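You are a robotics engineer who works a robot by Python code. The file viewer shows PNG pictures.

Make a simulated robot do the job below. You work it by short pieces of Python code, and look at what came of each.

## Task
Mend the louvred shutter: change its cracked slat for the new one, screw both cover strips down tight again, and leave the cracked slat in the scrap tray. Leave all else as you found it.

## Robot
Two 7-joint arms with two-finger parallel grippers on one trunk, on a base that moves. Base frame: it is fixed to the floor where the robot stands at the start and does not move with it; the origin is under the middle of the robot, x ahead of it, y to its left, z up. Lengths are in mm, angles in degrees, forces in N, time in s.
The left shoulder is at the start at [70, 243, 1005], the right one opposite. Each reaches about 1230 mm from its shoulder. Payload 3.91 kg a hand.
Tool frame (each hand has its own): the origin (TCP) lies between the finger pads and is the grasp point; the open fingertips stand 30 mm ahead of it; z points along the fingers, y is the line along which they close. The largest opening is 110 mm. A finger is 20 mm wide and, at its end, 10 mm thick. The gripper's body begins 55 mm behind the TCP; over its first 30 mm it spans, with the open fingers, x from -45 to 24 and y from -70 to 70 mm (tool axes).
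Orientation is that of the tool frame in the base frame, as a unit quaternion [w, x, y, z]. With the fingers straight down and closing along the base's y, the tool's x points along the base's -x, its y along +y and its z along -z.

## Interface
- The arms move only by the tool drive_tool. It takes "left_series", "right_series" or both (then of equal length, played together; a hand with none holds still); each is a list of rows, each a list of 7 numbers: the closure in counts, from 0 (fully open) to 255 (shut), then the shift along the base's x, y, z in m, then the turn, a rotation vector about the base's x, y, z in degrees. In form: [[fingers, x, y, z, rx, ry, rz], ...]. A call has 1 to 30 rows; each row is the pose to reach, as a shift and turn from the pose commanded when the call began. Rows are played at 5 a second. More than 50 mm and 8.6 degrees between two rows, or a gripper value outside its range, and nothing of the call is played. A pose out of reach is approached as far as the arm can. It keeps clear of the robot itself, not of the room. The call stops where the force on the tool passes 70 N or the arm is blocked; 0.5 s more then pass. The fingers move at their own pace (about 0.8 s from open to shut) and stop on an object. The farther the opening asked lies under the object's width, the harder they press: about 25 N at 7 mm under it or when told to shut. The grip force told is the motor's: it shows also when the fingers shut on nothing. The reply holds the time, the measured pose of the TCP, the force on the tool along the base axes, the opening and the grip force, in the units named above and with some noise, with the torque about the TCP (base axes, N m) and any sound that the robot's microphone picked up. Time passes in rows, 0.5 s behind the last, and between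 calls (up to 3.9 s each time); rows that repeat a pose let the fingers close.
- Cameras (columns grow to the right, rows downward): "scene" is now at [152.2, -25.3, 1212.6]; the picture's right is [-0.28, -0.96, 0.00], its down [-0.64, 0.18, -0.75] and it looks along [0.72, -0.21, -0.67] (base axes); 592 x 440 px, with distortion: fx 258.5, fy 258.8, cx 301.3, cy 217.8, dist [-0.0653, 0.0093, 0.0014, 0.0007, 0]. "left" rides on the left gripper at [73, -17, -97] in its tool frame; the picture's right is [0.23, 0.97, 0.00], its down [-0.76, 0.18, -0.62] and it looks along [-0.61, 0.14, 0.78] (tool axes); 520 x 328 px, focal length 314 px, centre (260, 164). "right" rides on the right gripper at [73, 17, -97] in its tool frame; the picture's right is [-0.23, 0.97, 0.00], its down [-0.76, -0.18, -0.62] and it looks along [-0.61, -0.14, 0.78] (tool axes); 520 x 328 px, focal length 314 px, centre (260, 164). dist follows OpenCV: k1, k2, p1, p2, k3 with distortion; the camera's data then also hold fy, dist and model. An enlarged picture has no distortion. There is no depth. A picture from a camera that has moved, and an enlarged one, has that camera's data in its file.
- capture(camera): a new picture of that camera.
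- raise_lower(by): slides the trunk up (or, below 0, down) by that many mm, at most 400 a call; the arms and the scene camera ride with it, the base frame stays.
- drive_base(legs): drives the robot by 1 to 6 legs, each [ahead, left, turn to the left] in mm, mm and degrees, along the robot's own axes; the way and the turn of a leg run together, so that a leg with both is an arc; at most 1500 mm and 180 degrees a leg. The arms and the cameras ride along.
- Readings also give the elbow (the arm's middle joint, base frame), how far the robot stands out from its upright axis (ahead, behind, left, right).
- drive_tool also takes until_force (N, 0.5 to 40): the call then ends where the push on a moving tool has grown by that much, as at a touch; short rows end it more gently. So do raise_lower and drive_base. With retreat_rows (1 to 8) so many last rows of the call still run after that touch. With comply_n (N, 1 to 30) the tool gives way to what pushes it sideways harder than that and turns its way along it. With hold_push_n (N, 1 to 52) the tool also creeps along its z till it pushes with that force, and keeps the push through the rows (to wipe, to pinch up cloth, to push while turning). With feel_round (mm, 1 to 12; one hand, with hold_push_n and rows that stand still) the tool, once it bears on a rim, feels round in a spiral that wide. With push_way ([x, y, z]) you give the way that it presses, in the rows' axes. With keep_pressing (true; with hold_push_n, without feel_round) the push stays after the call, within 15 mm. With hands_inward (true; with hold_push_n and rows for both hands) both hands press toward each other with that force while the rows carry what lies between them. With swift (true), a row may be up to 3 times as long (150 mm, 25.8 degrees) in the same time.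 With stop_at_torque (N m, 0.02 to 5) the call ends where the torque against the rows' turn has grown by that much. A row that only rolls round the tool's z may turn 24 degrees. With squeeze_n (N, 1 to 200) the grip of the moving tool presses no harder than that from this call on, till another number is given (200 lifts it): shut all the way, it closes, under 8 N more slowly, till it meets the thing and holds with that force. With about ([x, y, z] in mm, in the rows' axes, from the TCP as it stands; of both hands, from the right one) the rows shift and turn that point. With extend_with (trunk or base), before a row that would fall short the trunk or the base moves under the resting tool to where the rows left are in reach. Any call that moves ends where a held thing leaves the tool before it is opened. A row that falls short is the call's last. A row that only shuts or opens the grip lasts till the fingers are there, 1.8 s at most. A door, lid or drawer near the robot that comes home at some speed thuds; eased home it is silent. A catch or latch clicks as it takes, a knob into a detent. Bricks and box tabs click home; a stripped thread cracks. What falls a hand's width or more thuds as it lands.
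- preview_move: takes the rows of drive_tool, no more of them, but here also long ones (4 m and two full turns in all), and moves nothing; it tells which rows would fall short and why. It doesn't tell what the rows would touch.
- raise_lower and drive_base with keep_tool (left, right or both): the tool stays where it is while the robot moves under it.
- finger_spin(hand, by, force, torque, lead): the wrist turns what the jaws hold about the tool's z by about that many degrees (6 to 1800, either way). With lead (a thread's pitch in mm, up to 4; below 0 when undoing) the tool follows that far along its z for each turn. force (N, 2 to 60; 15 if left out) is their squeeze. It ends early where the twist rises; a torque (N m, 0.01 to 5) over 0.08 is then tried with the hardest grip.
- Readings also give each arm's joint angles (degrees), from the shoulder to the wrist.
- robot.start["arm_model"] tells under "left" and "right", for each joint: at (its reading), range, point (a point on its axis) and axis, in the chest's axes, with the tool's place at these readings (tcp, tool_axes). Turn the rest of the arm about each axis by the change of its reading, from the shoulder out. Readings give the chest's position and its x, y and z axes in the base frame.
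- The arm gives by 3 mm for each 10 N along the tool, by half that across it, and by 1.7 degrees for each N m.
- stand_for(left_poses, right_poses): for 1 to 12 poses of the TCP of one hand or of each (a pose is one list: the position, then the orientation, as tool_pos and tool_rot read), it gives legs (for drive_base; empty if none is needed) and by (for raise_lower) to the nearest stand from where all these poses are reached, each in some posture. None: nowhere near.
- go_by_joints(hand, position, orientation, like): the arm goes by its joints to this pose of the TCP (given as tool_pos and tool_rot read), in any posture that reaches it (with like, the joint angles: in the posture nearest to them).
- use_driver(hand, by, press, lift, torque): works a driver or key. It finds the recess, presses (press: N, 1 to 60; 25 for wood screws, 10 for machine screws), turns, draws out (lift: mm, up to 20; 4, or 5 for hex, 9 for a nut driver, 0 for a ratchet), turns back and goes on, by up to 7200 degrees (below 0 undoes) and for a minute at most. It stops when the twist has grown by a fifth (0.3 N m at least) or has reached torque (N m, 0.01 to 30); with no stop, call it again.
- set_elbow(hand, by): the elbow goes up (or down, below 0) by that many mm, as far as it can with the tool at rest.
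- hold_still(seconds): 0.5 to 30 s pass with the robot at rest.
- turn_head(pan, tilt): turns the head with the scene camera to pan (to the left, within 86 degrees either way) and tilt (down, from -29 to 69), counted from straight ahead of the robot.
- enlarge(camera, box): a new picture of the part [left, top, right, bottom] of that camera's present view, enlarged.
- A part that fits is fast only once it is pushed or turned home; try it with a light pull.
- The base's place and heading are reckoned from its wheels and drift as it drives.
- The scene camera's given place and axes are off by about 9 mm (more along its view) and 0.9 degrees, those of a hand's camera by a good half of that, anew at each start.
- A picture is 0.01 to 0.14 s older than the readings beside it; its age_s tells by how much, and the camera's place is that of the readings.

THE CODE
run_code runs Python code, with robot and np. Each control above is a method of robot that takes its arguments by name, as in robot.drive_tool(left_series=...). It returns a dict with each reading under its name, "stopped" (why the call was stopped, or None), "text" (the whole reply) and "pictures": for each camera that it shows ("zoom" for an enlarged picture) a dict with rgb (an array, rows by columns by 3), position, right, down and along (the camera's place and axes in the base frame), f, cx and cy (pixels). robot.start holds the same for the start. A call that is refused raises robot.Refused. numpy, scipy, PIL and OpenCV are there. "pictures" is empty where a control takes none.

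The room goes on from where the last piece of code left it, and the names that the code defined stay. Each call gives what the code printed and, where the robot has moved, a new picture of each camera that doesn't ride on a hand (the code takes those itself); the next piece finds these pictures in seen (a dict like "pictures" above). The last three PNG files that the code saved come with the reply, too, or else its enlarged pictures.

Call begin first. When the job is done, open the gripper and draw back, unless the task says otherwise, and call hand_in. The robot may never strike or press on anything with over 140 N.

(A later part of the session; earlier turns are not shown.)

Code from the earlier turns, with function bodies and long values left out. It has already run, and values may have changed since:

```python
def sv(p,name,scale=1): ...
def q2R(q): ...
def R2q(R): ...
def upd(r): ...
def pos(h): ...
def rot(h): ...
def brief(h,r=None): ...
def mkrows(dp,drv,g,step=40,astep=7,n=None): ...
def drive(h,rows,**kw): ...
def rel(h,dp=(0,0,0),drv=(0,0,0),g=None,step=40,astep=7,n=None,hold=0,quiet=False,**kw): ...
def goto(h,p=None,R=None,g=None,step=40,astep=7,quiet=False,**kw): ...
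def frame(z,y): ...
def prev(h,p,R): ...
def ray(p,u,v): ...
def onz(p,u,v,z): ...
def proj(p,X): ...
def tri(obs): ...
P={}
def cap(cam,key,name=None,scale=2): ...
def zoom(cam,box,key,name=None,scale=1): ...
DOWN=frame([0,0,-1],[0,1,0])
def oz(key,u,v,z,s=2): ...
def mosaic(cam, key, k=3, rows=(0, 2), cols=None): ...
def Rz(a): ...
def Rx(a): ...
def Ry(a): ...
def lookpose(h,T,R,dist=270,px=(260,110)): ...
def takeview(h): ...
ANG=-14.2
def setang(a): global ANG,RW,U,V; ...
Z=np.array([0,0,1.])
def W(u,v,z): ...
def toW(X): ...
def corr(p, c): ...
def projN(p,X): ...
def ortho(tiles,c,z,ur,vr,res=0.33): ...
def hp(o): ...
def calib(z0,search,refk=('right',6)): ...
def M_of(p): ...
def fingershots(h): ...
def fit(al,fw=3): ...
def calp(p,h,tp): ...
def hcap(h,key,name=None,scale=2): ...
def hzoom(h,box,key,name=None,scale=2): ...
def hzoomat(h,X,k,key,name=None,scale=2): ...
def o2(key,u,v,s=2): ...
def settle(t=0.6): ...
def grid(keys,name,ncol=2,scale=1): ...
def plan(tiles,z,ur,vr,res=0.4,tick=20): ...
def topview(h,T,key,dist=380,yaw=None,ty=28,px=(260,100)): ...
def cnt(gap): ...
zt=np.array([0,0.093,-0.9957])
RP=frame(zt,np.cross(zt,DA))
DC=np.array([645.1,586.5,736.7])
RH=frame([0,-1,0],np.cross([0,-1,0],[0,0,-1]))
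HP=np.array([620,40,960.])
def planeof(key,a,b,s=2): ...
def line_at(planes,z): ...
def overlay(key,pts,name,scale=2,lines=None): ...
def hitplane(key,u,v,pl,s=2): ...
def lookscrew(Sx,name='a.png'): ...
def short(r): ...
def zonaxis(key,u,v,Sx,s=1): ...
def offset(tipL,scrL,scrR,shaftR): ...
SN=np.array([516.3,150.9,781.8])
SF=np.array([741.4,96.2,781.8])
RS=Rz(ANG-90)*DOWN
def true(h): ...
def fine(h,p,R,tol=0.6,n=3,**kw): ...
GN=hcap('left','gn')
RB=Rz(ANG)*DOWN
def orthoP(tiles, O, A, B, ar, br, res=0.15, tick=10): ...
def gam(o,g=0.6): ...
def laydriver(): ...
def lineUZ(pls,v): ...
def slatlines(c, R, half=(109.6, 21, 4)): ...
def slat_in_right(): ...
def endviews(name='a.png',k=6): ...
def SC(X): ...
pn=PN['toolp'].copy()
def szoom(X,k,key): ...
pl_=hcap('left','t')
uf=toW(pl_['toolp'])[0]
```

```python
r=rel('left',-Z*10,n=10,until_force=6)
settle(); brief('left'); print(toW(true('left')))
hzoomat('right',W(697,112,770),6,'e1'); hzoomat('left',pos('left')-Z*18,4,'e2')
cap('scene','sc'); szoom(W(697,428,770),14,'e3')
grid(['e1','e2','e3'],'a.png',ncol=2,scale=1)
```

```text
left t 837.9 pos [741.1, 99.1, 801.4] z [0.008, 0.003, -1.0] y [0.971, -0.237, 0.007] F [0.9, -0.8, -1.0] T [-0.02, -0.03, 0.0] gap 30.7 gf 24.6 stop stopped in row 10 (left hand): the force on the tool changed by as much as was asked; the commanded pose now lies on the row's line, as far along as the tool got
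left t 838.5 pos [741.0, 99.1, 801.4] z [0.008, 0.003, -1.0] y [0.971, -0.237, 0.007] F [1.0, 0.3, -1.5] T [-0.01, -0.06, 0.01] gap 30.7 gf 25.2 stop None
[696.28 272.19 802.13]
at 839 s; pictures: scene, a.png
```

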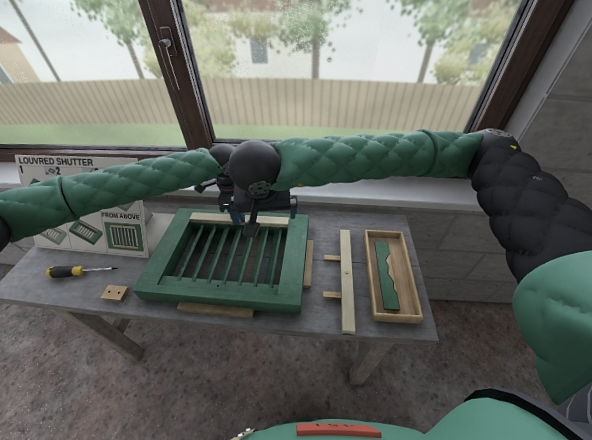

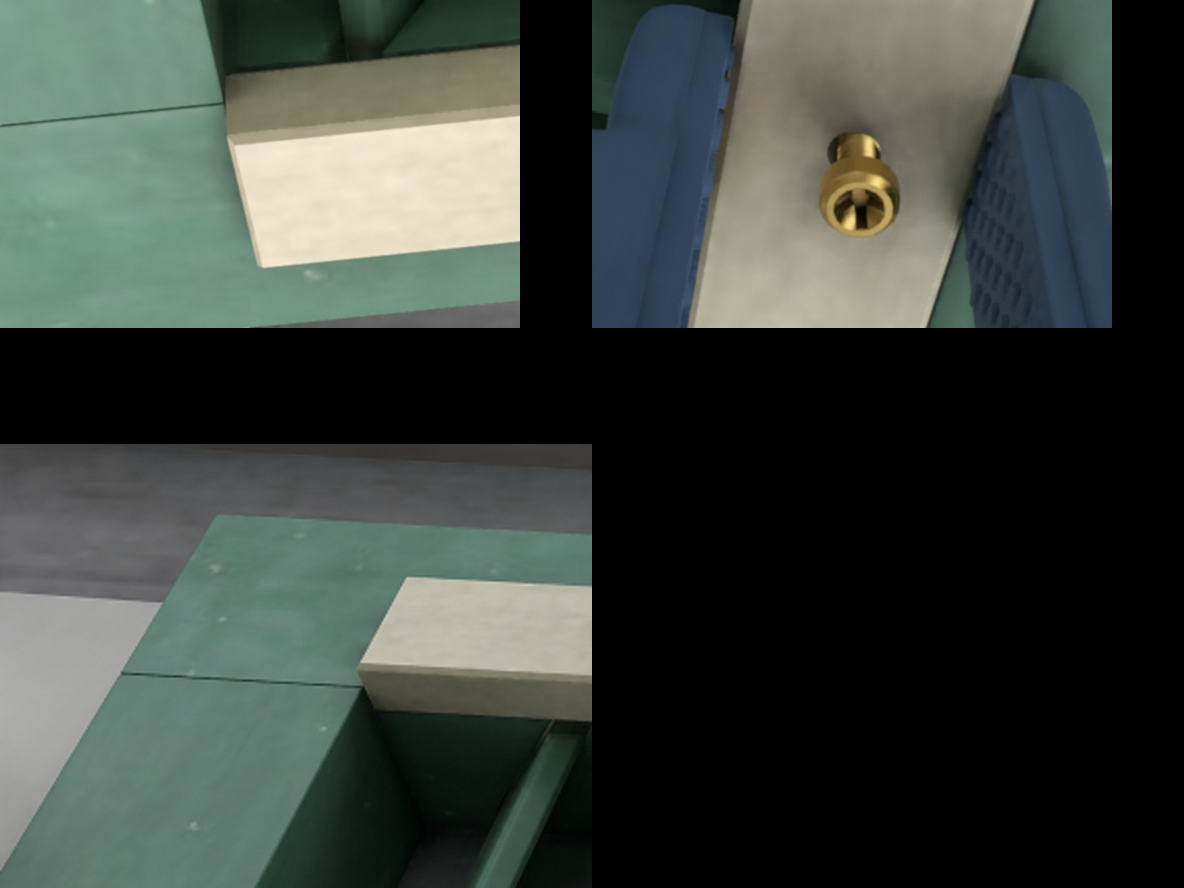

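```python
r=rel('left',g=cnt(42),n=1,hold=3)
r=rel('left',Z*30,step=8); settle()
hzoomat('left',SF+Z*4,6,'e1')
r=rel('left',Z*60+V*60,step=20); settle()
hzoomat('right',SF+Z*4,6,'e2'); hzoomat('left',SF+Z*4,6,'e3')
grid(['e1','e2','e3','f_out'],'a.png')
r=goto('right',[560,-300,1050],DOWN,g=0)
r=goto('right',[470,-560,1100],DOWN)
r=goto('left',W(560,200,950),RS,g=cnt(40))
r=goto('left',pn+Z*120,RB); 
r=goto('left',pn+Z*30,RB,step=15,until_force=4)
fine('left',pn+Z*20,RB,n=1)
p=hcap('left','t'); top=pn-Z*23.5
overlay('t',[top+Z*3.8],'b.png',lines=[(top+V*s*16-U*100,top+V*s*16+U*100) for s in (-1,1)])
```

```text
left t 839.7 pos [740.2, 98.8, 802.2] z [-0.002, 0.003, -1.0] y [0.971, -0.237, -0.003] F [0.1, 0.6, 0.4] T [0.03, 0.02, -0.03] gap 41.8 gf 0.1 stop None
left t 841.0 pos [739.7, 99.6, 832.0] z [-0.002, 0.003, -1.0] y [0.971, -0.237, -0.003] F [0.2, -0.2, -0.6] T [-0.03, 0.0, 0.02] gap 41.8 gf 0.1 stop None
left t 843.0 pos [754.4, 157.9, 892.5] z [-0.002, 0.003, -1.0] y [0.971, -0.237, -0.003] F [1.3, 0.2, 0.7] T [0.01, 0.02, -0.01] gap 41.8 gf 0.1 stop None
right t 846.4 pos [555.7, -300.7, 1050.5] z [0.004, 0.002, -1.0] y [0.002, 1.0, 0.002] F [-0.4, -0.5, -0.8] T [0.01, -0.04, 0.02] gap 110.0 gf 0.1 stop None
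right t 848.3 pos [471.8, -559.1, 1099.9] z [-0.004, -0.002, -1.0] y [-0.0, 1.0, -0.002] F [-0.9, 0.2, 0.5] T [0.0, -0.01, -0.03] gap 110.0 gf 0.1 stop None
left t 850.5 pos [590.8, 62.1, 949.3] z [0.002, 0.007, -1.0] y [0.972, -0.236, 0.001] F [-0.6, -0.6, -1.4] T [0.0, 0.0, -0.02] gap 40.1 gf 0.1 stop None
left t 853.6 pos [509.5, -196.7, 892.0] z [0.006, 0.001, -1.0] y [0.242, 0.97, 0.003] F [-0.8, -0.6, 0.2] T [0.03, -0.03, 0.03] gap 40.1 gf 0.1 stop None
left t 857.8 pos [509.3, -191.7, 801.6] z [0.001, 0.006, -1.0] y [0.236, 0.972, 0.006] F [0.0, 0.3, -0.3] T [-0.01, -0.02, 0.01] gap 40.1 gf 0.1 stop None
fine err [-0.56 -0.09 -0.18] [ 0.23 -0.2  -0.08] F [-0.5, 0.1, -0.2]
at 860 s; pictures: scene, a.png, b.png
```

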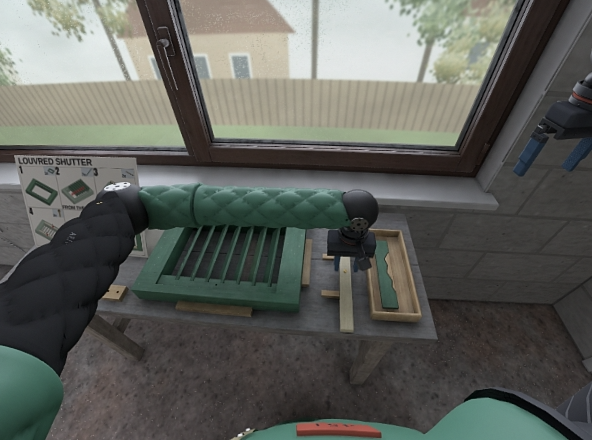

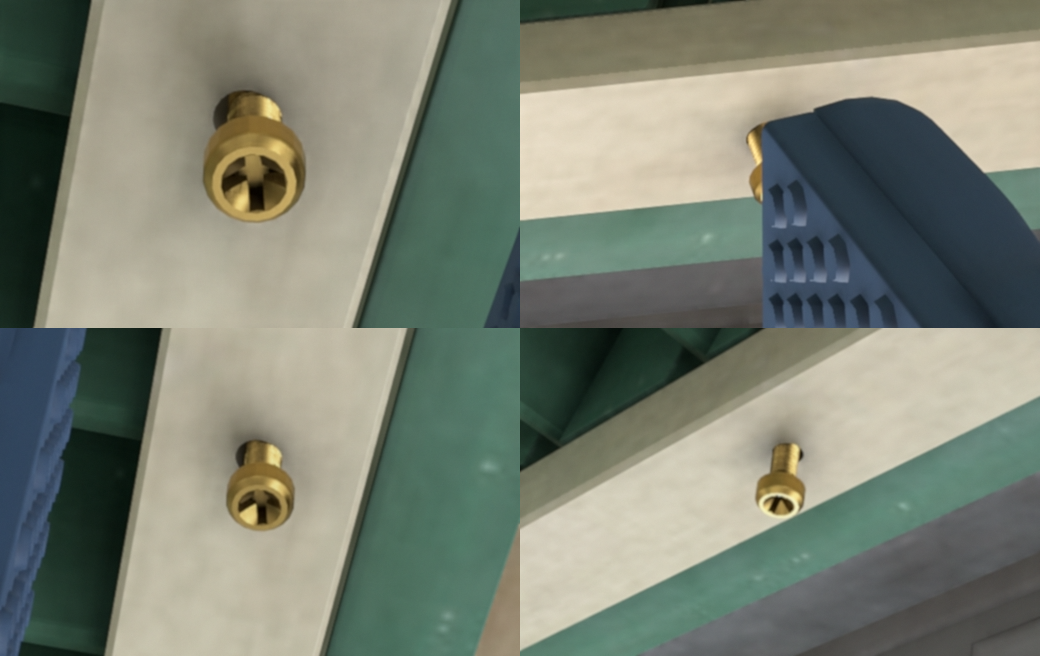

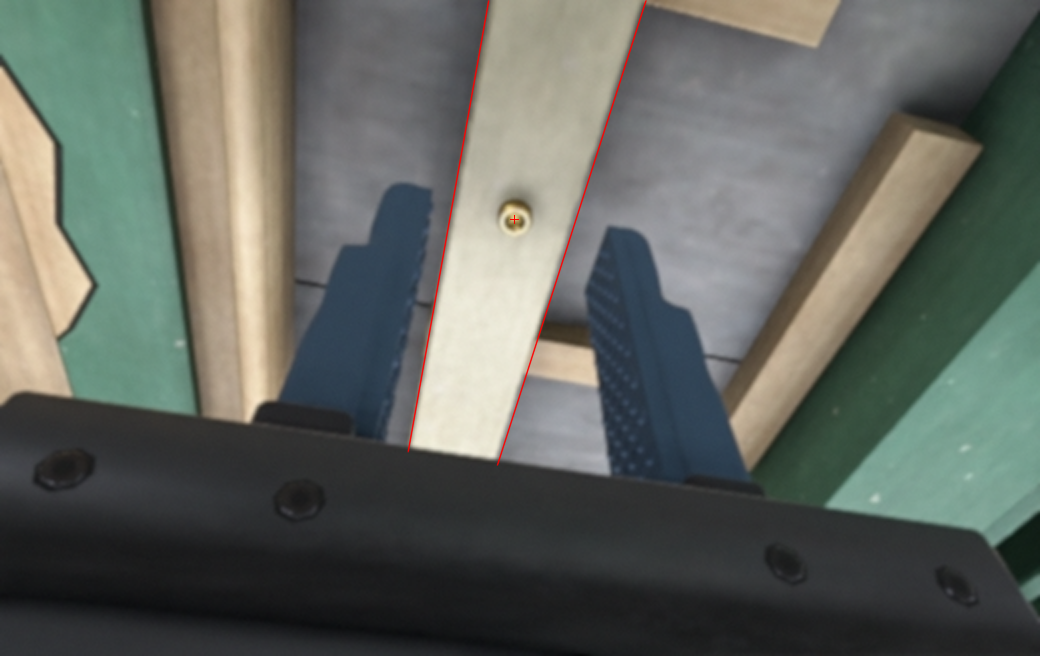

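```python
print('far head',toW(zonaxis('e1',255,183,SF)),toW(zonaxis('e1',248,116,SF)),toW(zonaxis('e3',261,179,SF)),toW(zonaxis('e3',257,127,SF)))
e=pn+Z*0.6-true('left'); print(toW(e))
r=rel('left',[e[0]*0.5,e[1]*0.5,e[2]],n=8,until_force=4)
assert not r['stopped']
r=rel('left',g=255,n=1,hold=4)
settle(); g2=hcap('left','gn2'); print(toW(g2['toolp']-pn),(g2['toolR']*RB.inv()).as_rotvec(degrees=True)@np.c_[U,V,Z])
r=rel('left',Z*12,n=4,until_force=6); r=rel('left',Z*85,step=15)
r=goto('left',W(542,100,880),Rz(ANG-45)*DOWN,step=20,astep=5)
r=goto('left',W(500,230,880),RS,step=20,astep=5)
gn=GN['toolp'].copy()
r=goto('left',gn+Z*70+V*2,RS,step=20)
r=goto('left',gn+Z*24+V*2,RS,step=10,until_force=4)
RO5=Rz(ANG)*Ry(12)*DOWN
pO5=lookpose('right',W(465,109,771),RO5,300,(260,80)); print(toW(pO5)); prev('right',pO5,RO5)
r=goto('right',pO5+[0,-150,60],RO5); r=goto('right',pO5,RO5,step=20)
r=rel('left',-Z*8,n=3,until_force=3)
settle(); p=hcap('left','t'); print(toW(p['toolp']-gn),(p['toolR']*RS.inv()).as_rotvec(degrees=True)@np.c_[U,V,Z])
hzoomat('right',W(465,112,772),6,'e1','a.png'); print(toW(P['e1']['position']))
cap('scene','sc'); szoom(W(465,428,770),14,'e3'); sv(P['e3'],'b.png',1.5)
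```

```text
far head [696.91 269.58 789.18] [696.22 269.44 776.64] [697.43 269.68 789.62] [696.3  269.55 777.16]
[ -0.56  -0.09 -19.58]
left t 862.1 pos [509.2, -193.8, 772.0] z [-0.0, -0.004, -1.0] y [0.236, 0.972, -0.004] F [-0.2, 0.1, 0.6] T [0.03, 0.02, 0.02] gap 40.1 gf 0.1 stop None
left t 863.5 pos [509.3, -193.6, 771.5] z [-0.002, -0.002, -1.0] y [0.236, 0.972, -0.002] F [-0.7, 0.0, 1.3] T [0.01, -0.04, -0.03] gap 30.7 gf 25.2 stop None
[-0.35  0.32  0.73] [-0.18  0.07  0.11]
left t 865.4 pos [508.9, -196.0, 784.3] z [-0.002, -0.002, -1.0] y [0.236, 0.972, -0.002] F [0.5, -0.3, -0.5] T [0.02, 0.01, -0.04] gap 30.7 gf 25.2 stop None
left t 867.0 pos [509.4, -196.7, 869.6] z [-0.002, -0.004, -1.0] y [0.236, 0.972, -0.004] F [-0.5, 0.0, -1.6] T [0.0, -0.03, -0.02] gap 30.7 gf 24.9 stop None
left t 869.5 pos [550.9, -30.4, 879.8] z [-0.003, 0.002, -1.0] y [0.853, 0.522, -0.002] F [-0.2, -1.2, -1.0] T [0.01, -0.03, 0.03] gap 30.7 gf 24.5 stop None
left t 872.1 pos [539.7, 103.9, 880.9] z [-0.002, -0.001, -1.0] y [0.97, -0.241, -0.001] F [-0.6, -0.6, -1.6] T [0.01, 0.0, 0.0] gap 30.7 gf 24.7 stop None
left t 873.3 pos [517.0, 153.1, 869.5] z [0.0, 0.0, -1.0] y [0.97, -0.241, 0.0] F [0.2, 0.6, -0.9] T [0.04, 0.02, 0.01] gap 30.7 gf 24.9 stop None
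left t 875.7 pos [514.9, 152.2, 825.1] z [-0.002, -0.001, -1.0] y [0.97, -0.241, -0.001] F [-0.2, -0.5, -1.4] T [0.0, -0.02, 0.01] gap 30.7 gf 24.7 stop None
[458.88 119.11 954.16]
every row is in reach
right t 879.0 pos [476.5, -145.2, 1014.0] z [-0.198, 0.054, -0.979] y [0.238, 0.971, 0.005] F [0.1, 0.4, 0.6] T [-0.02, 0.02, 0.0] gap 110.0 gf 0.2 stop None
right t 881.6 pos [471.2, 9.4, 955.2] z [-0.203, 0.045, -0.978] y [0.239, 0.971, -0.005] F [-0.6, 0.4, -0.6] T [-0.01, 0.01, 0.01] gap 110.0 gf 0.1 stop None
left t 883.1 pos [514.8, 152.7, 816.7] z [0.001, -0.002, -1.0] y [0.971, -0.239, 0.002] F [-0.2, -0.5, -0.2] T [-0.02, 0.02, -0.01] gap 30.7 gf 24.7 stop None
[-1.71  1.76 16.38] [-0.07 -0.07 -0.18]
[ 409.09  139.81 1064.93]
at 884 s; pictures: scene, a.png, b.png
```

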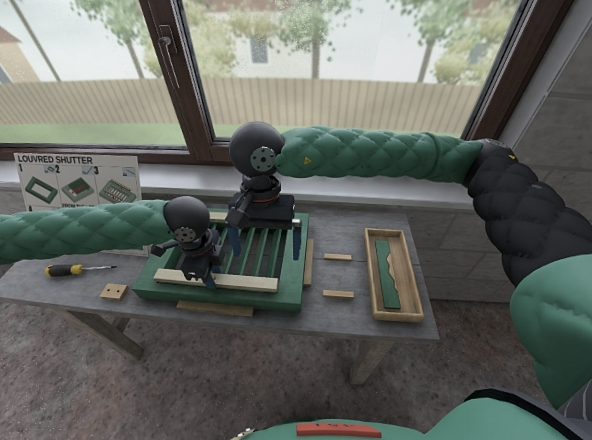

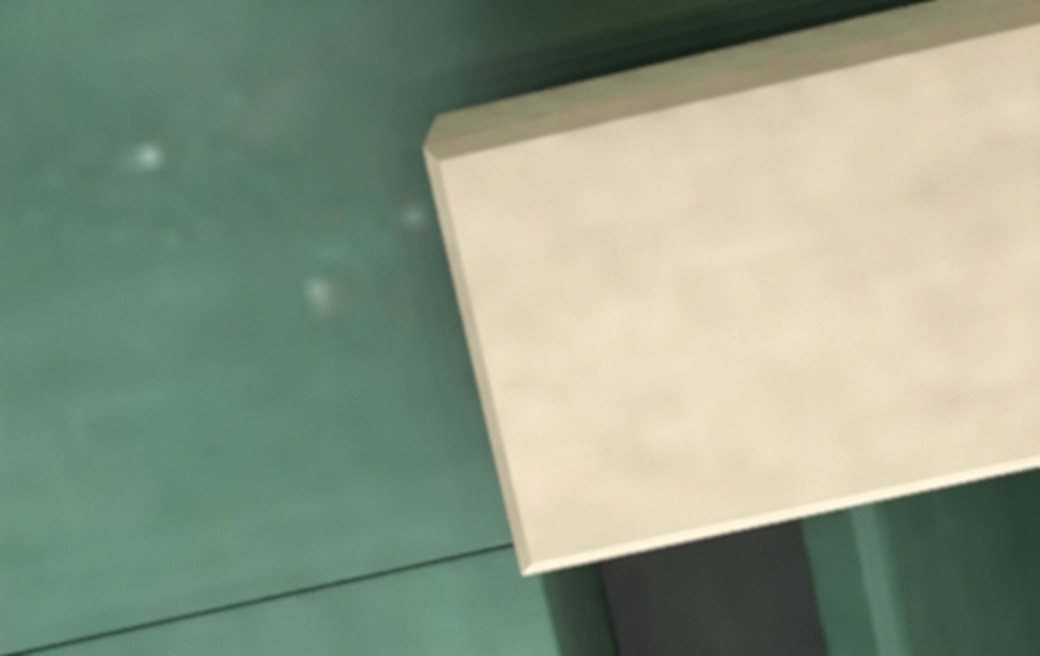

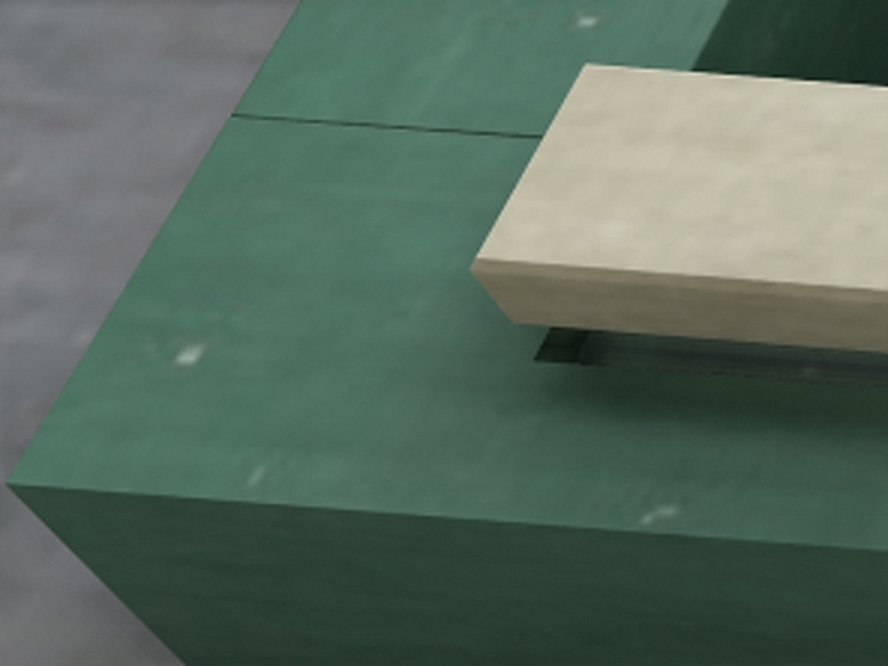

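```python
print('rail edge',toW(oz('e1',540,578,771.3)),toW(oz('e1',556,652,771.3)),'joint',toW(oz('e1',510,545,771.3)))
print('bottom corner',toW(oz('e1',437,115,778)),toW(oz('e1',930,1,778)),'top',toW(oz('e1',423,148,792.7)),toW(oz('e1',521,575,792.7)),toW(oz('e1',1039,466,792.7)))
sv({'rgb':gam(P['e1']['rgb'],0.45)},'a.png',2)
print(toW(oz('e3',512,322,778,1.5))-toW(oz('e3',533,361,771.3,1.5)),toW(oz('e3',885,353,778,1.5))-toW(oz('e3',885,386,771.3,1.5)))
```

```text
rail edge [484.31 108.99 771.3 ] [490.4  108.87 771.3 ] joint [481.24 107.29 771.3 ]
bottom corner [447.54 110.18 778.  ] [447.74 146.6  778.  ] top [447.5  110.22 792.7 ] [478.31 109.93 792.7 ] [478.63 148.04 792.7 ]
[1.67 0.77 6.7 ] [ 1.   -2.03  6.7 ]
at 884 s; pictures: a.png
```

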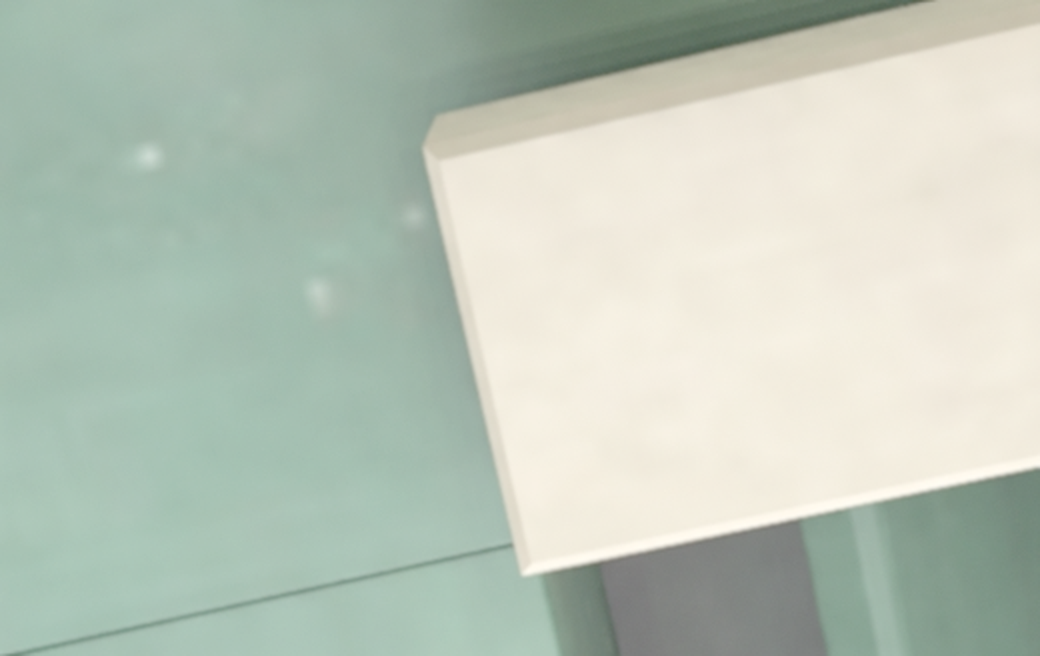

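```python
r=rel('left',U*0.9-V*0.6-Z*4.5,drv=Z*0.4,n=3,until_force=3)
settle(); p=hcap('left','t'); print(toW(p['toolp']-gn),(p['toolR']*RS.inv()).as_rotvec(degrees=True)@np.c_[U,V,Z])
hzoomat('right',W(465,112,772),6,'e1','a.png')
cap('scene','sc'); szoom(W(465,428,770),14,'e3'); szoom(W(460,112,770),14,'e4'); grid(['e3','e4'],'b.png')
```

```text
left t 884.7 pos [515.8, 152.1, 812.2] z [-0.003, -0.002, -1.0] y [0.972, -0.233, -0.002] F [0.0, 0.6, -0.4] T [-0.03, -0.02, 0.03] gap 30.7 gf 24.6 stop None
[-0.2   1.08 12.39] [-0.15 -0.09  0.29]
at 885 s; pictures: scene, a.png, b.png
```

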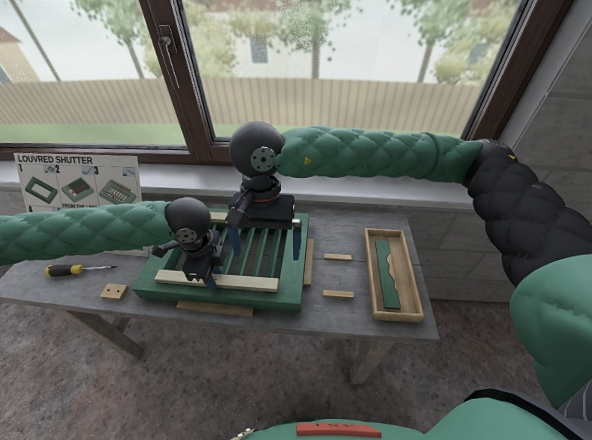

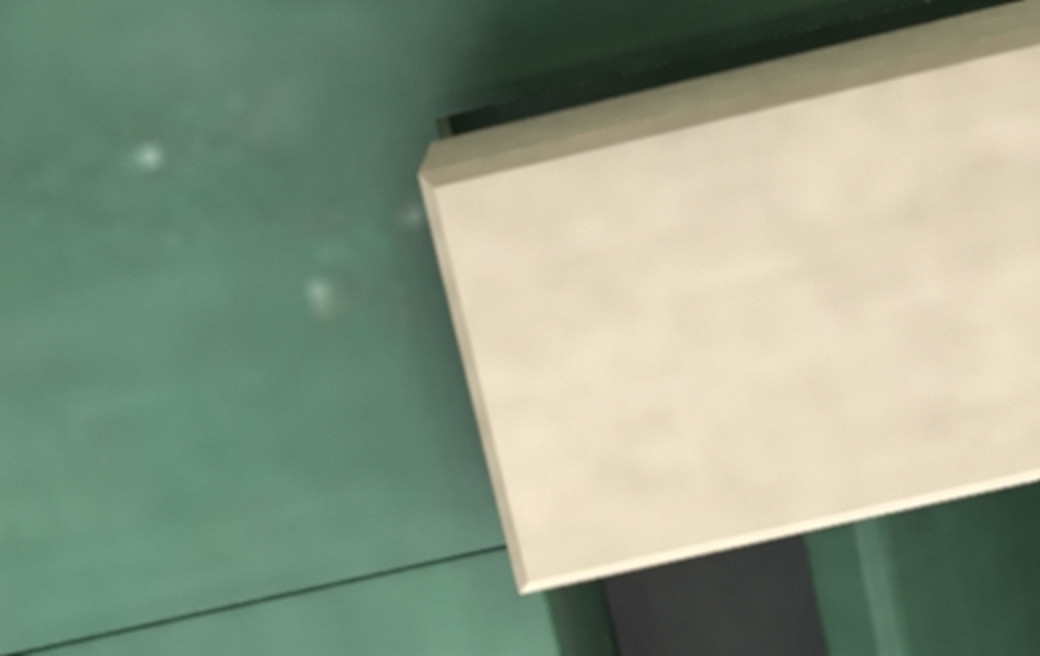

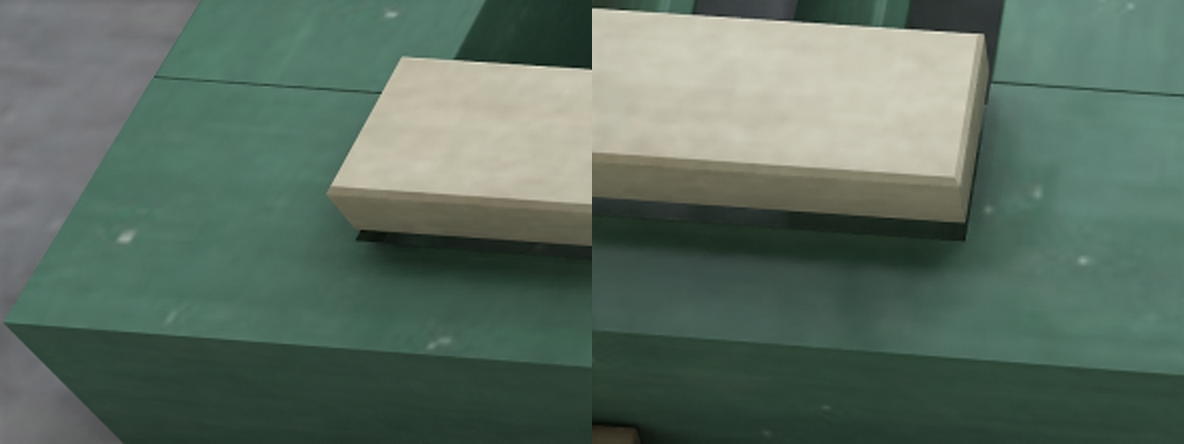

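```python
r=rel('left',V*0.7-U*0.2,n=1,hold=1)
r=rel('left',-Z*5,n=6,until_force=2.5)
def nearviews():
    settle(); p=hcap('left','t'); print(toW(p['toolp']-gn),(p['toolR']*RS.inv()).as_rotvec(degrees=True)@np.c_[U,V,Z]); brief('left')
    hzoomat('right',W(465,112,772),6,'e1'); hzoomat('left',pos('left')-Z*18,4,'e2')
    cap('scene','sc'); szoom(W(465,428,770),14,'e3'); szoom(W(460,112,770),14,'e4'); grid(['e1','e2','e3','e4'],'b.png')
nearviews()
```

```text
left t 885.8 pos [515.9, 152.1, 812.3] z [-0.002, -0.001, -1.0] y [0.972, -0.233, -0.001] F [-0.6, -0.1, -0.7] T [0.01, -0.02, 0.01] gap 30.7 gf 25.1 stop None
left t 887.2 pos [516.1, 151.6, 810.2] z [-0.002, -0.001, -1.0] y [0.972, -0.233, -0.001] F [-0.4, -0.8, -1.1] T [0.0, -0.01, -0.01] gap 30.7 gf 24.9 stop stopped in row 5 (left hand): the force on the tool changed by as much as was asked; the commanded pose now lies on the row's line, as far along as the tool got
[0.23 1.46 9.72] [-0.13 -0.09  0.29]
left t 887.8 pos [516.2, 151.7, 810.2] z [-0.002, -0.001, -1.0] y [0.972, -0.233, -0.001] F [-0.3, 0.2, -0.1] T [0.0, 0.0, -0.02] gap 30.7 gf 25.2 stop None
at 888 s; pictures: scene, b.png
```

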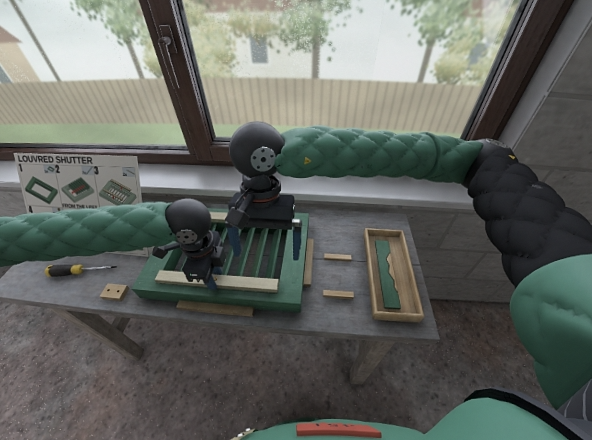

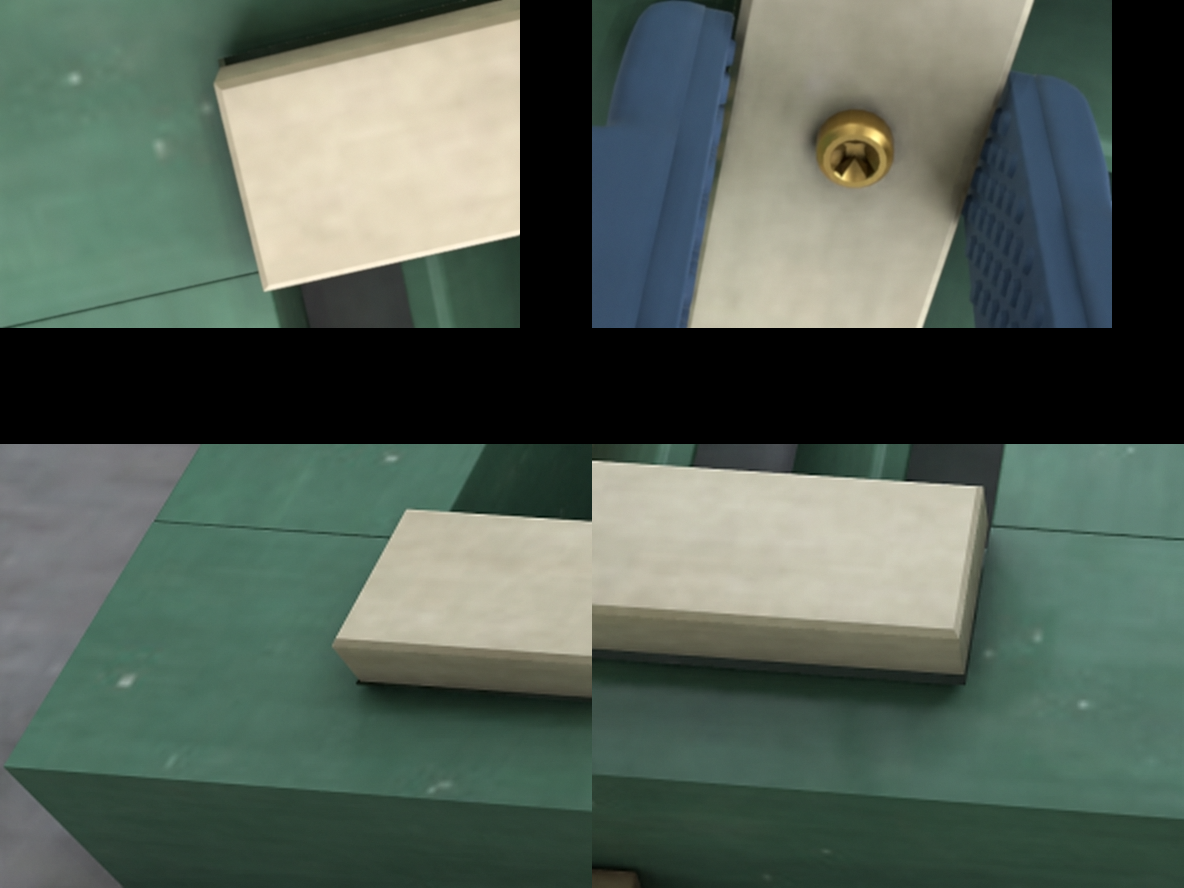

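```python
r=rel('left',V*0.45+U*0.2+Z*0.3,drv=-Z*0.08,n=1,hold=1)
r=rel('left',-Z*5,n=6,until_force=2.5)
nearviews()
```

```text
left t 888.3 pos [516.1, 151.6, 810.2] z [-0.002, -0.001, -1.0] y [0.972, -0.233, -0.001] F [0.3, -0.1, -0.9] T [0.01, 0.0, -0.03] gap 30.7 gf 24.9 stop None
left t 889.7 pos [514.7, 152.9, 805.7] z [-0.003, -0.002, -1.0] y [0.972, -0.233, -0.002] F [-0.3, -0.5, -0.6] T [-0.02, 0.01, -0.02] gap 30.7 gf 24.9 stop None
[-0.41  1.9   6.  ] [-0.09 -0.08  0.43]
left t 890.3 pos [514.7, 152.9, 805.8] z [-0.002, -0.001, -1.0] y [0.972, -0.233, -0.001] F [-0.4, -0.3, -0.2] T [0.0, 0.01, -0.01] gap 30.7 gf 24.7 stop None
at 890 s; pictures: scene, b.png
```

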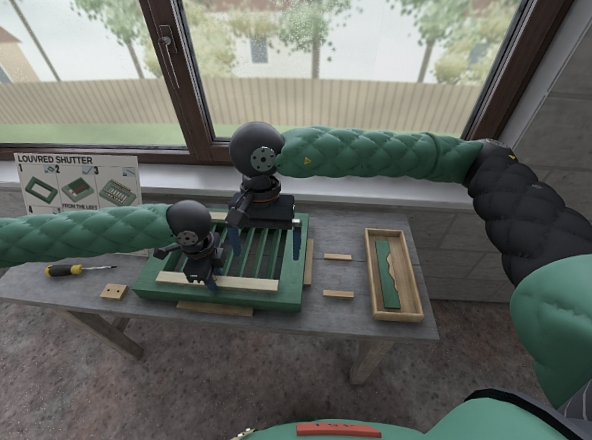

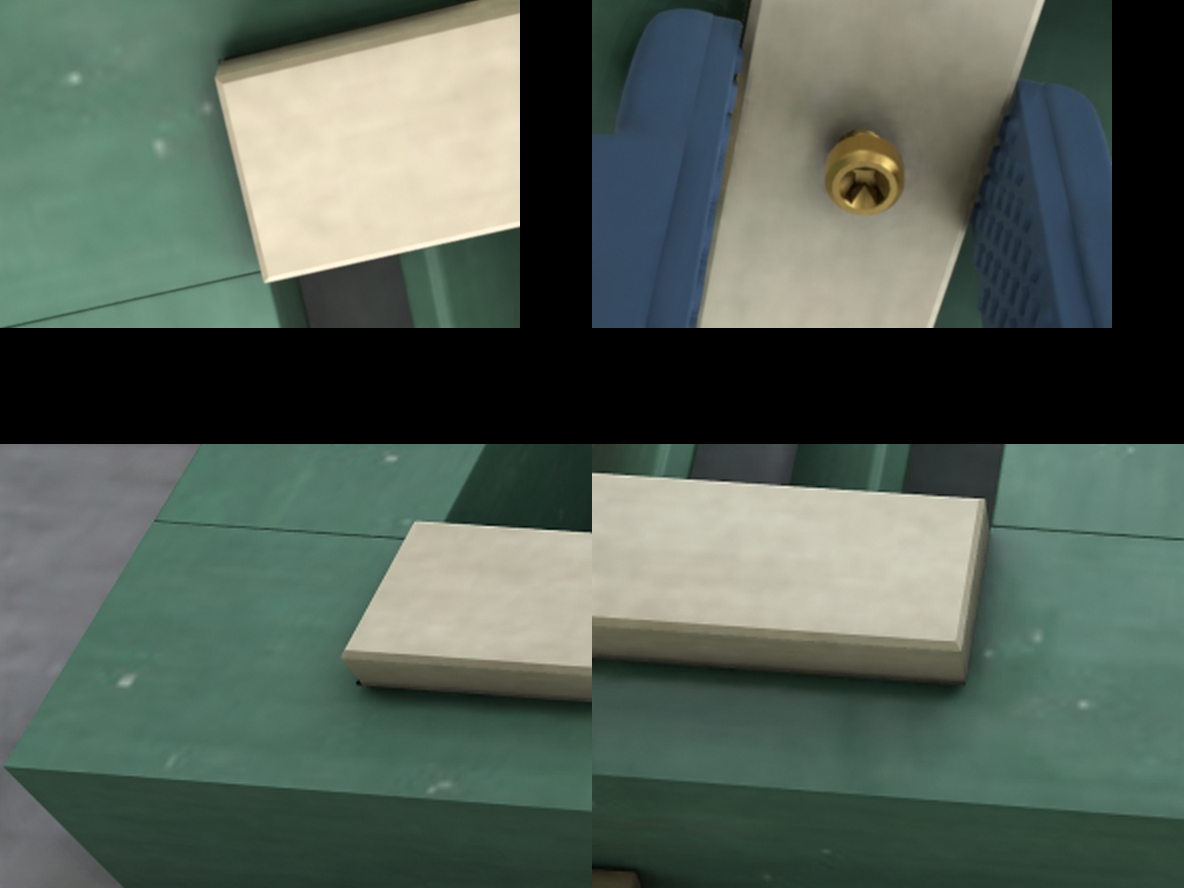

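```python
r=rel('left',-Z*9,n=10,until_force=6)
nearviews()
assert r['stopped']
r=rel('left',g=cnt(42),n=1,hold=3)
r=rel('left',Z*30,step=8); settle()
hzoomat('left',SN+Z*4,6,'e1')
r=rel('left',Z*60+V*60,step=20); settle()
hzoomat('left',SN+Z*4,6,'e3'); hzoomat('right',SN+Z*4,6,'e2')
grid(['e1','e3','e2','n_out'],'a.png')
```

```text
left t 892.5 pos [515.9, 152.8, 801.9] z [-0.002, -0.001, -1.0] y [0.972, -0.233, -0.001] F [0.9, -0.1, -0.1] T [-0.01, 0.0, 0.03] gap 30.7 gf 24.7 stop stopped in row 9 (left hand): the force on the tool changed by as much as was asked; the commanded pose now lies on the row's line, as far along as the tool got
[-0.08  2.27  1.16] [-0.14  0.01  0.33]
left t 893.1 pos [516.4, 152.7, 801.7] z [-0.003, -0.002, -1.0] y [0.972, -0.233, -0.002] F [-0.8, -0.4, 0.2] T [-0.08, 0.01, -0.02] gap 30.7 gf 25.1 stop None
left t 894.4 pos [516.1, 152.7, 801.4] z [0.002, -0.003, -1.0] y [0.973, -0.23, 0.003] F [-0.3, 0.0, -0.7] T [-0.02, 0.01, 0.03] gap 41.8 gf 0.0 stop None
left t 895.5 pos [516.3, 152.9, 831.4] z [0.002, -0.003, -1.0] y [0.973, -0.23, 0.003] F [-0.2, 0.6, 0.3] T [-0.05, -0.02, -0.04] gap 41.8 gf 0.1 stop None
left t 897.6 pos [530.7, 212.2, 891.9] z [0.005, -0.003, -1.0] y [0.973, -0.23, 0.006] F [0.0, 0.3, 1.7] T [0.03, 0.01, 0.01] gap 41.8 gf 0.1 stop None
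at 898 s; pictures: scene, b.png, a.png
```

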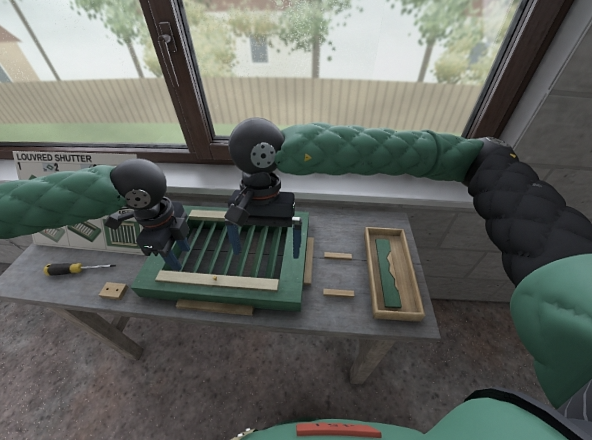

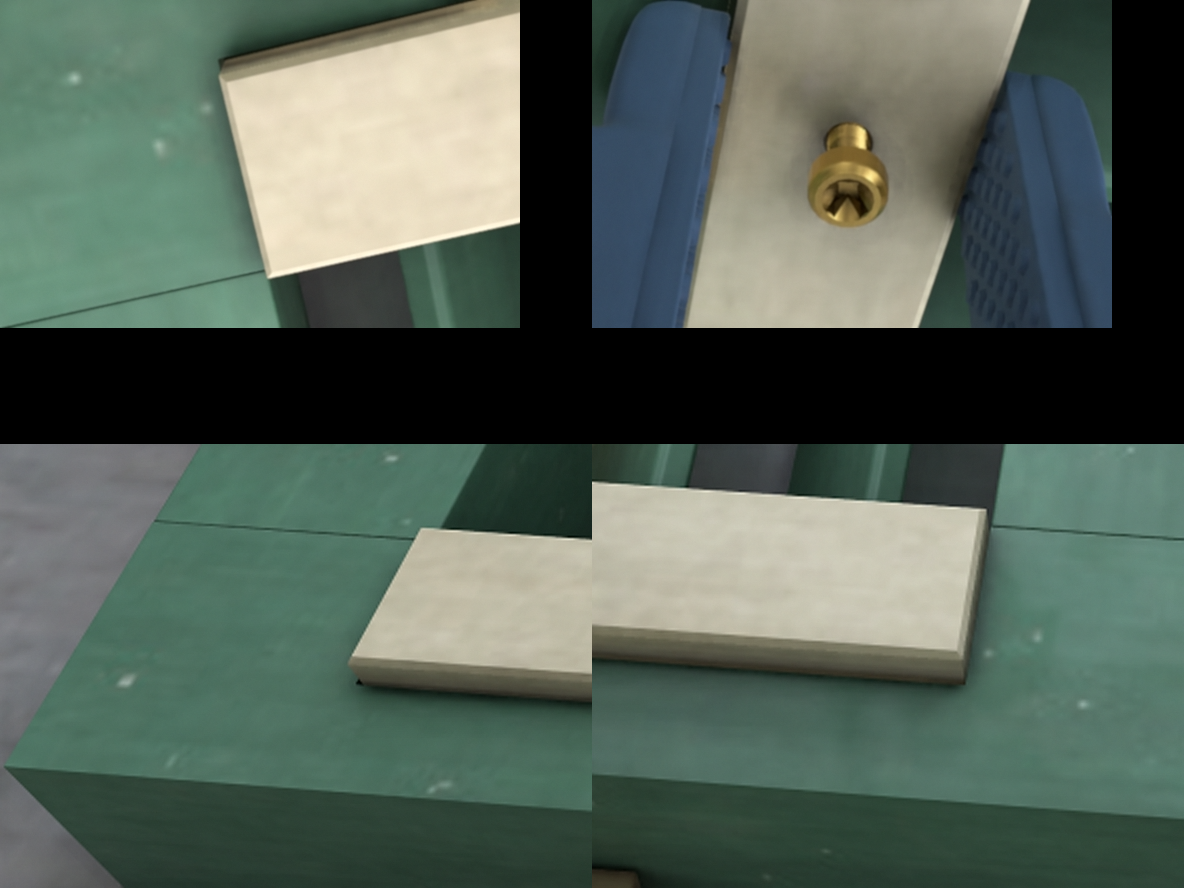

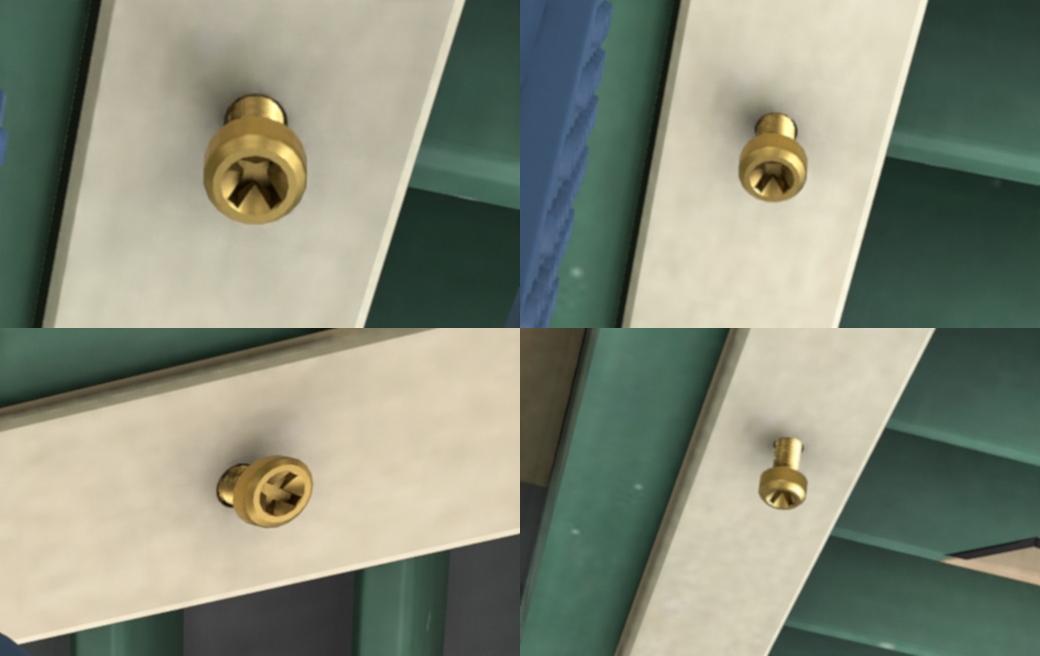

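```python
SN2,e=tri([o2('e1',255,186,1),o2('e3',253,179,1),o2('e2',281,162,1)]); print(SN2,toW(SN2),e)
r=goto('right',[540,-150,1050],DOWN,quiet=True); r=goto('right',[500,-330,1120],DOWN)
r=goto('left',[540,400,960],DOWN,g=cnt(56))
r=goto('left',DC-zt*140,RP)
r=goto('left',DC-zt*65,RP,step=20); settle()
p=hcap('left','t')
overlay('t',[np.array([646.2,575,733]),np.array([649.5,662.6,751.8]),np.array([645.3,530,729.8])],'a.png')
```

```text
[515.7  151.55 790.6 ] [464.89 269.78 790.6 ] [0.35, 0.33, 0.03]
right t 901.2 pos [500.1, -331.1, 1119.5] z [-0.004, 0.002, -1.0] y [0.004, 1.0, 0.002] F [0.5, -0.6, 0.4] T [0.04, 0.01, 0.01] gap 110.0 gf 0.1 stop None
left t 904.7 pos [538.9, 401.4, 960.1] z [-0.004, -0.002, -1.0] y [-0.006, 1.0, -0.002] F [0.2, 0.3, 0.2] T [0.02, 0.02, 0.03] gap 56.0 gf 0.0 stop None
left t 907.8 pos [646.8, 573.6, 875.7] z [-0.001, 0.095, -0.996] y [-1.0, 0.01, 0.002] F [-0.1, -0.5, 0.7] T [-0.04, 0.01, -0.03] gap 56.0 gf 0.0 stop None
left t 909.2 pos [644.8, 579.2, 800.1] z [-0.004, 0.092, -0.996] y [-1.0, -0.002, 0.004] F [-0.2, 0.1, -0.6] T [0.03, 0.02, -0.01] gap 56.0 gf 0.1 stop None
at 910 s; pictures: scene, a.png
```

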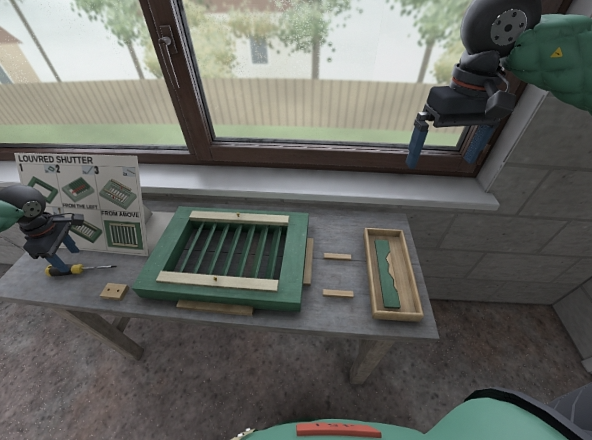

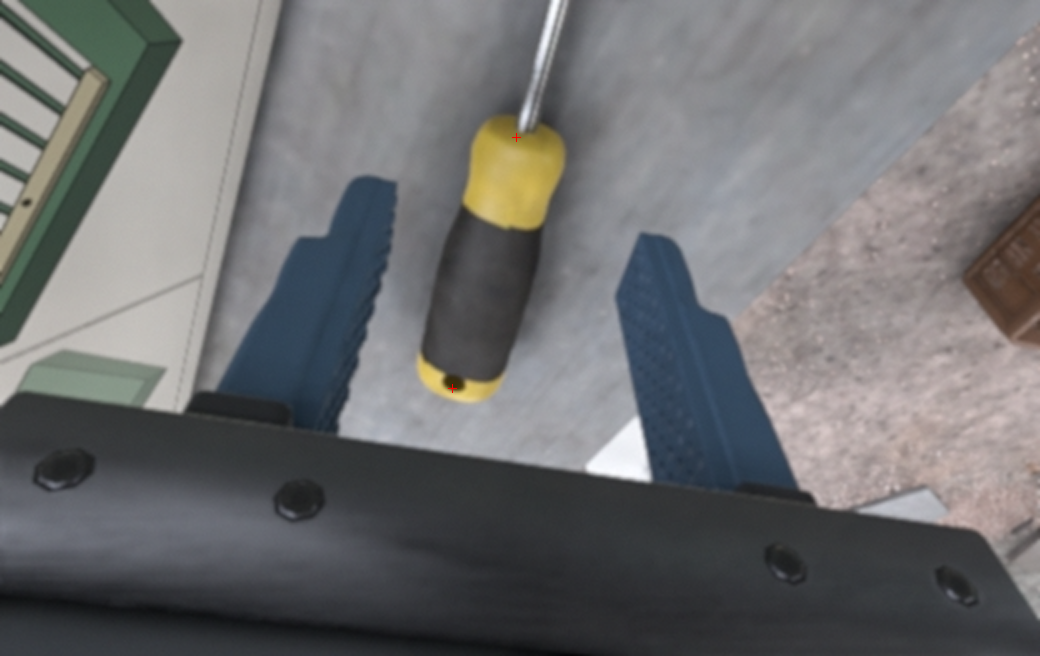

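```python
nk=oz('t',527,128,733); sh=oz('t',559,0,730); print(nk,sh,oz('t',454,383,751.8))
yawd=np.degrees(np.arctan2(sh[0]-nk[0],nk[1]-sh[1])); print(yawd)
RP2=Rz(yawd+0.17)*RP
DC2=nk+RP2.apply([-11.4,0,0]); DC2[2]=736.7; print(DC2)
r=goto('left',DC2-zt*26,RP2,step=10,until_force=6)
r=rel('left',zt*15,n=10,until_force=4); assert r['stopped']
e=np.array([DC2[0],DC2[1]-1.3,0])-true('left'); print(e)
r=rel('left',[e[0]*0.7,e[1]*0.7,1.5],n=1,hold=1)
r=rel('left',g=cnt(34),n=1,hold=2)
r=rel('left',g=255,n=1,hold=4)
hcap('left','t0')
r=rel('left',[0,0,30],step=8,hold=2)
assert 24<r['left_finger_gap']<30
r=goto('left',[600,540,900],step=25,quiet=True)
r=goto('left',[540,400,980],DOWN,step=25,astep=6,quiet=True)
r=goto('left',HP,RH,step=25,astep=6)
TD=HP+[0,-18,-10]
for i,(yaw,ty,d) in enumerate([(70,-35,340),(20,-22,300)]):
    R=Rz(yaw)*Ry(ty)*DOWN
    p=lookpose('right',TD,R,d,(260,100))
    r=goto('right',p,R); settle()
    hzoomat('right',TD,1.5,'hv%d'%i,'ab'[i]+'.png'); print(true('left'))
hcap('left','t1'); grid(['t0','t1','pick0'],'c.png')
```

```text
[643.8  571.62 733.  ] [643.4  539.18 730.  ] [649.13 659.88 751.8 ]
-0.6991825428559016
[643.94 582.97 736.7 ]
left t 911.8 pos [644.4, 581.9, 763.8] z [0.003, 0.09, -0.996] y [-1.0, 0.007, -0.003] F [0.4, 0.6, 0.3] T [0.0, 0.01, -0.02] gap 56.0 gf 0.1 stop None
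left t 914.5 pos [644.0, 583.0, 751.5] z [0.003, 0.09, -0.996] y [-1.0, 0.007, -0.003] F [-0.8, -0.4, -0.2] T [0.0, 0.02, -0.01] gap 56.0 gf 0.0 stop stopped in row 10 (left hand): the force on the tool changed by as much as was asked; the commanded pose now lies on the row's line, as far along as the tool got
[  -0.     -1.24 -751.59]
left t 914.9 pos [644.4, 581.7, 751.3] z [0.003, 0.09, -0.996] y [-1.0, 0.007, -0.003] F [-0.7, 0.1, -0.1] T [0.0, -0.03, 0.04] gap 56.0 gf 0.0 stop None
left t 916.1 pos [643.9, 582.0, 751.6] z [0.004, 0.093, -0.996] y [-1.0, 0.016, -0.002] F [0.0, -0.4, 0.6] T [0.03, 0.01, 0.0] gap 33.4 gf 0.0 stop None
left t 917.7 pos [644.7, 581.6, 751.7] z [0.002, 0.092, -0.996] y [-1.0, 0.013, -0.001] F [0.4, 0.9, 0.1] T [0.0, 0.0, -0.04] gap 26.3 gf 25.4 stop None
left t 919.0 pos [644.1, 582.5, 783.1] z [0.002, 0.092, -0.996] y [-1.0, 0.013, -0.001] F [-0.2, 1.0, -0.3] T [0.01, -0.01, 0.0] gap 26.3 gf 24.9 stop None
left t 929.5 pos [621.3, 42.0, 961.3] z [-0.008, -1.0, 0.0] y [1.0, -0.008, 0.0] F [-0.2, -0.5, -1.0] T [0.01, 0.03, -0.02] gap 26.3 gf 24.7 stop None
right t 933.1 pos [540.0, -141.0, 1073.7] z [0.201, 0.533, -0.822] y [-0.935, 0.354, 0.001] F [0.7, -1.1, 0.5] T [0.0, 0.02, 0.02] gap 110.0 gf 0.0 stop None
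[619.87  42.54 961.54]
right t 935.9 pos [503.2, -6.6, 1085.4] z [0.359, 0.132, -0.924] y [-0.356, 0.934, -0.005] F [0.9, 0.6, 0.3] T [0.0, 0.03, -0.01] gap 110.0 gf 0.1 stop None
[620.86  43.64 961.83]
at 937 s; pictures: scene, a.png, b.png, c.png
```

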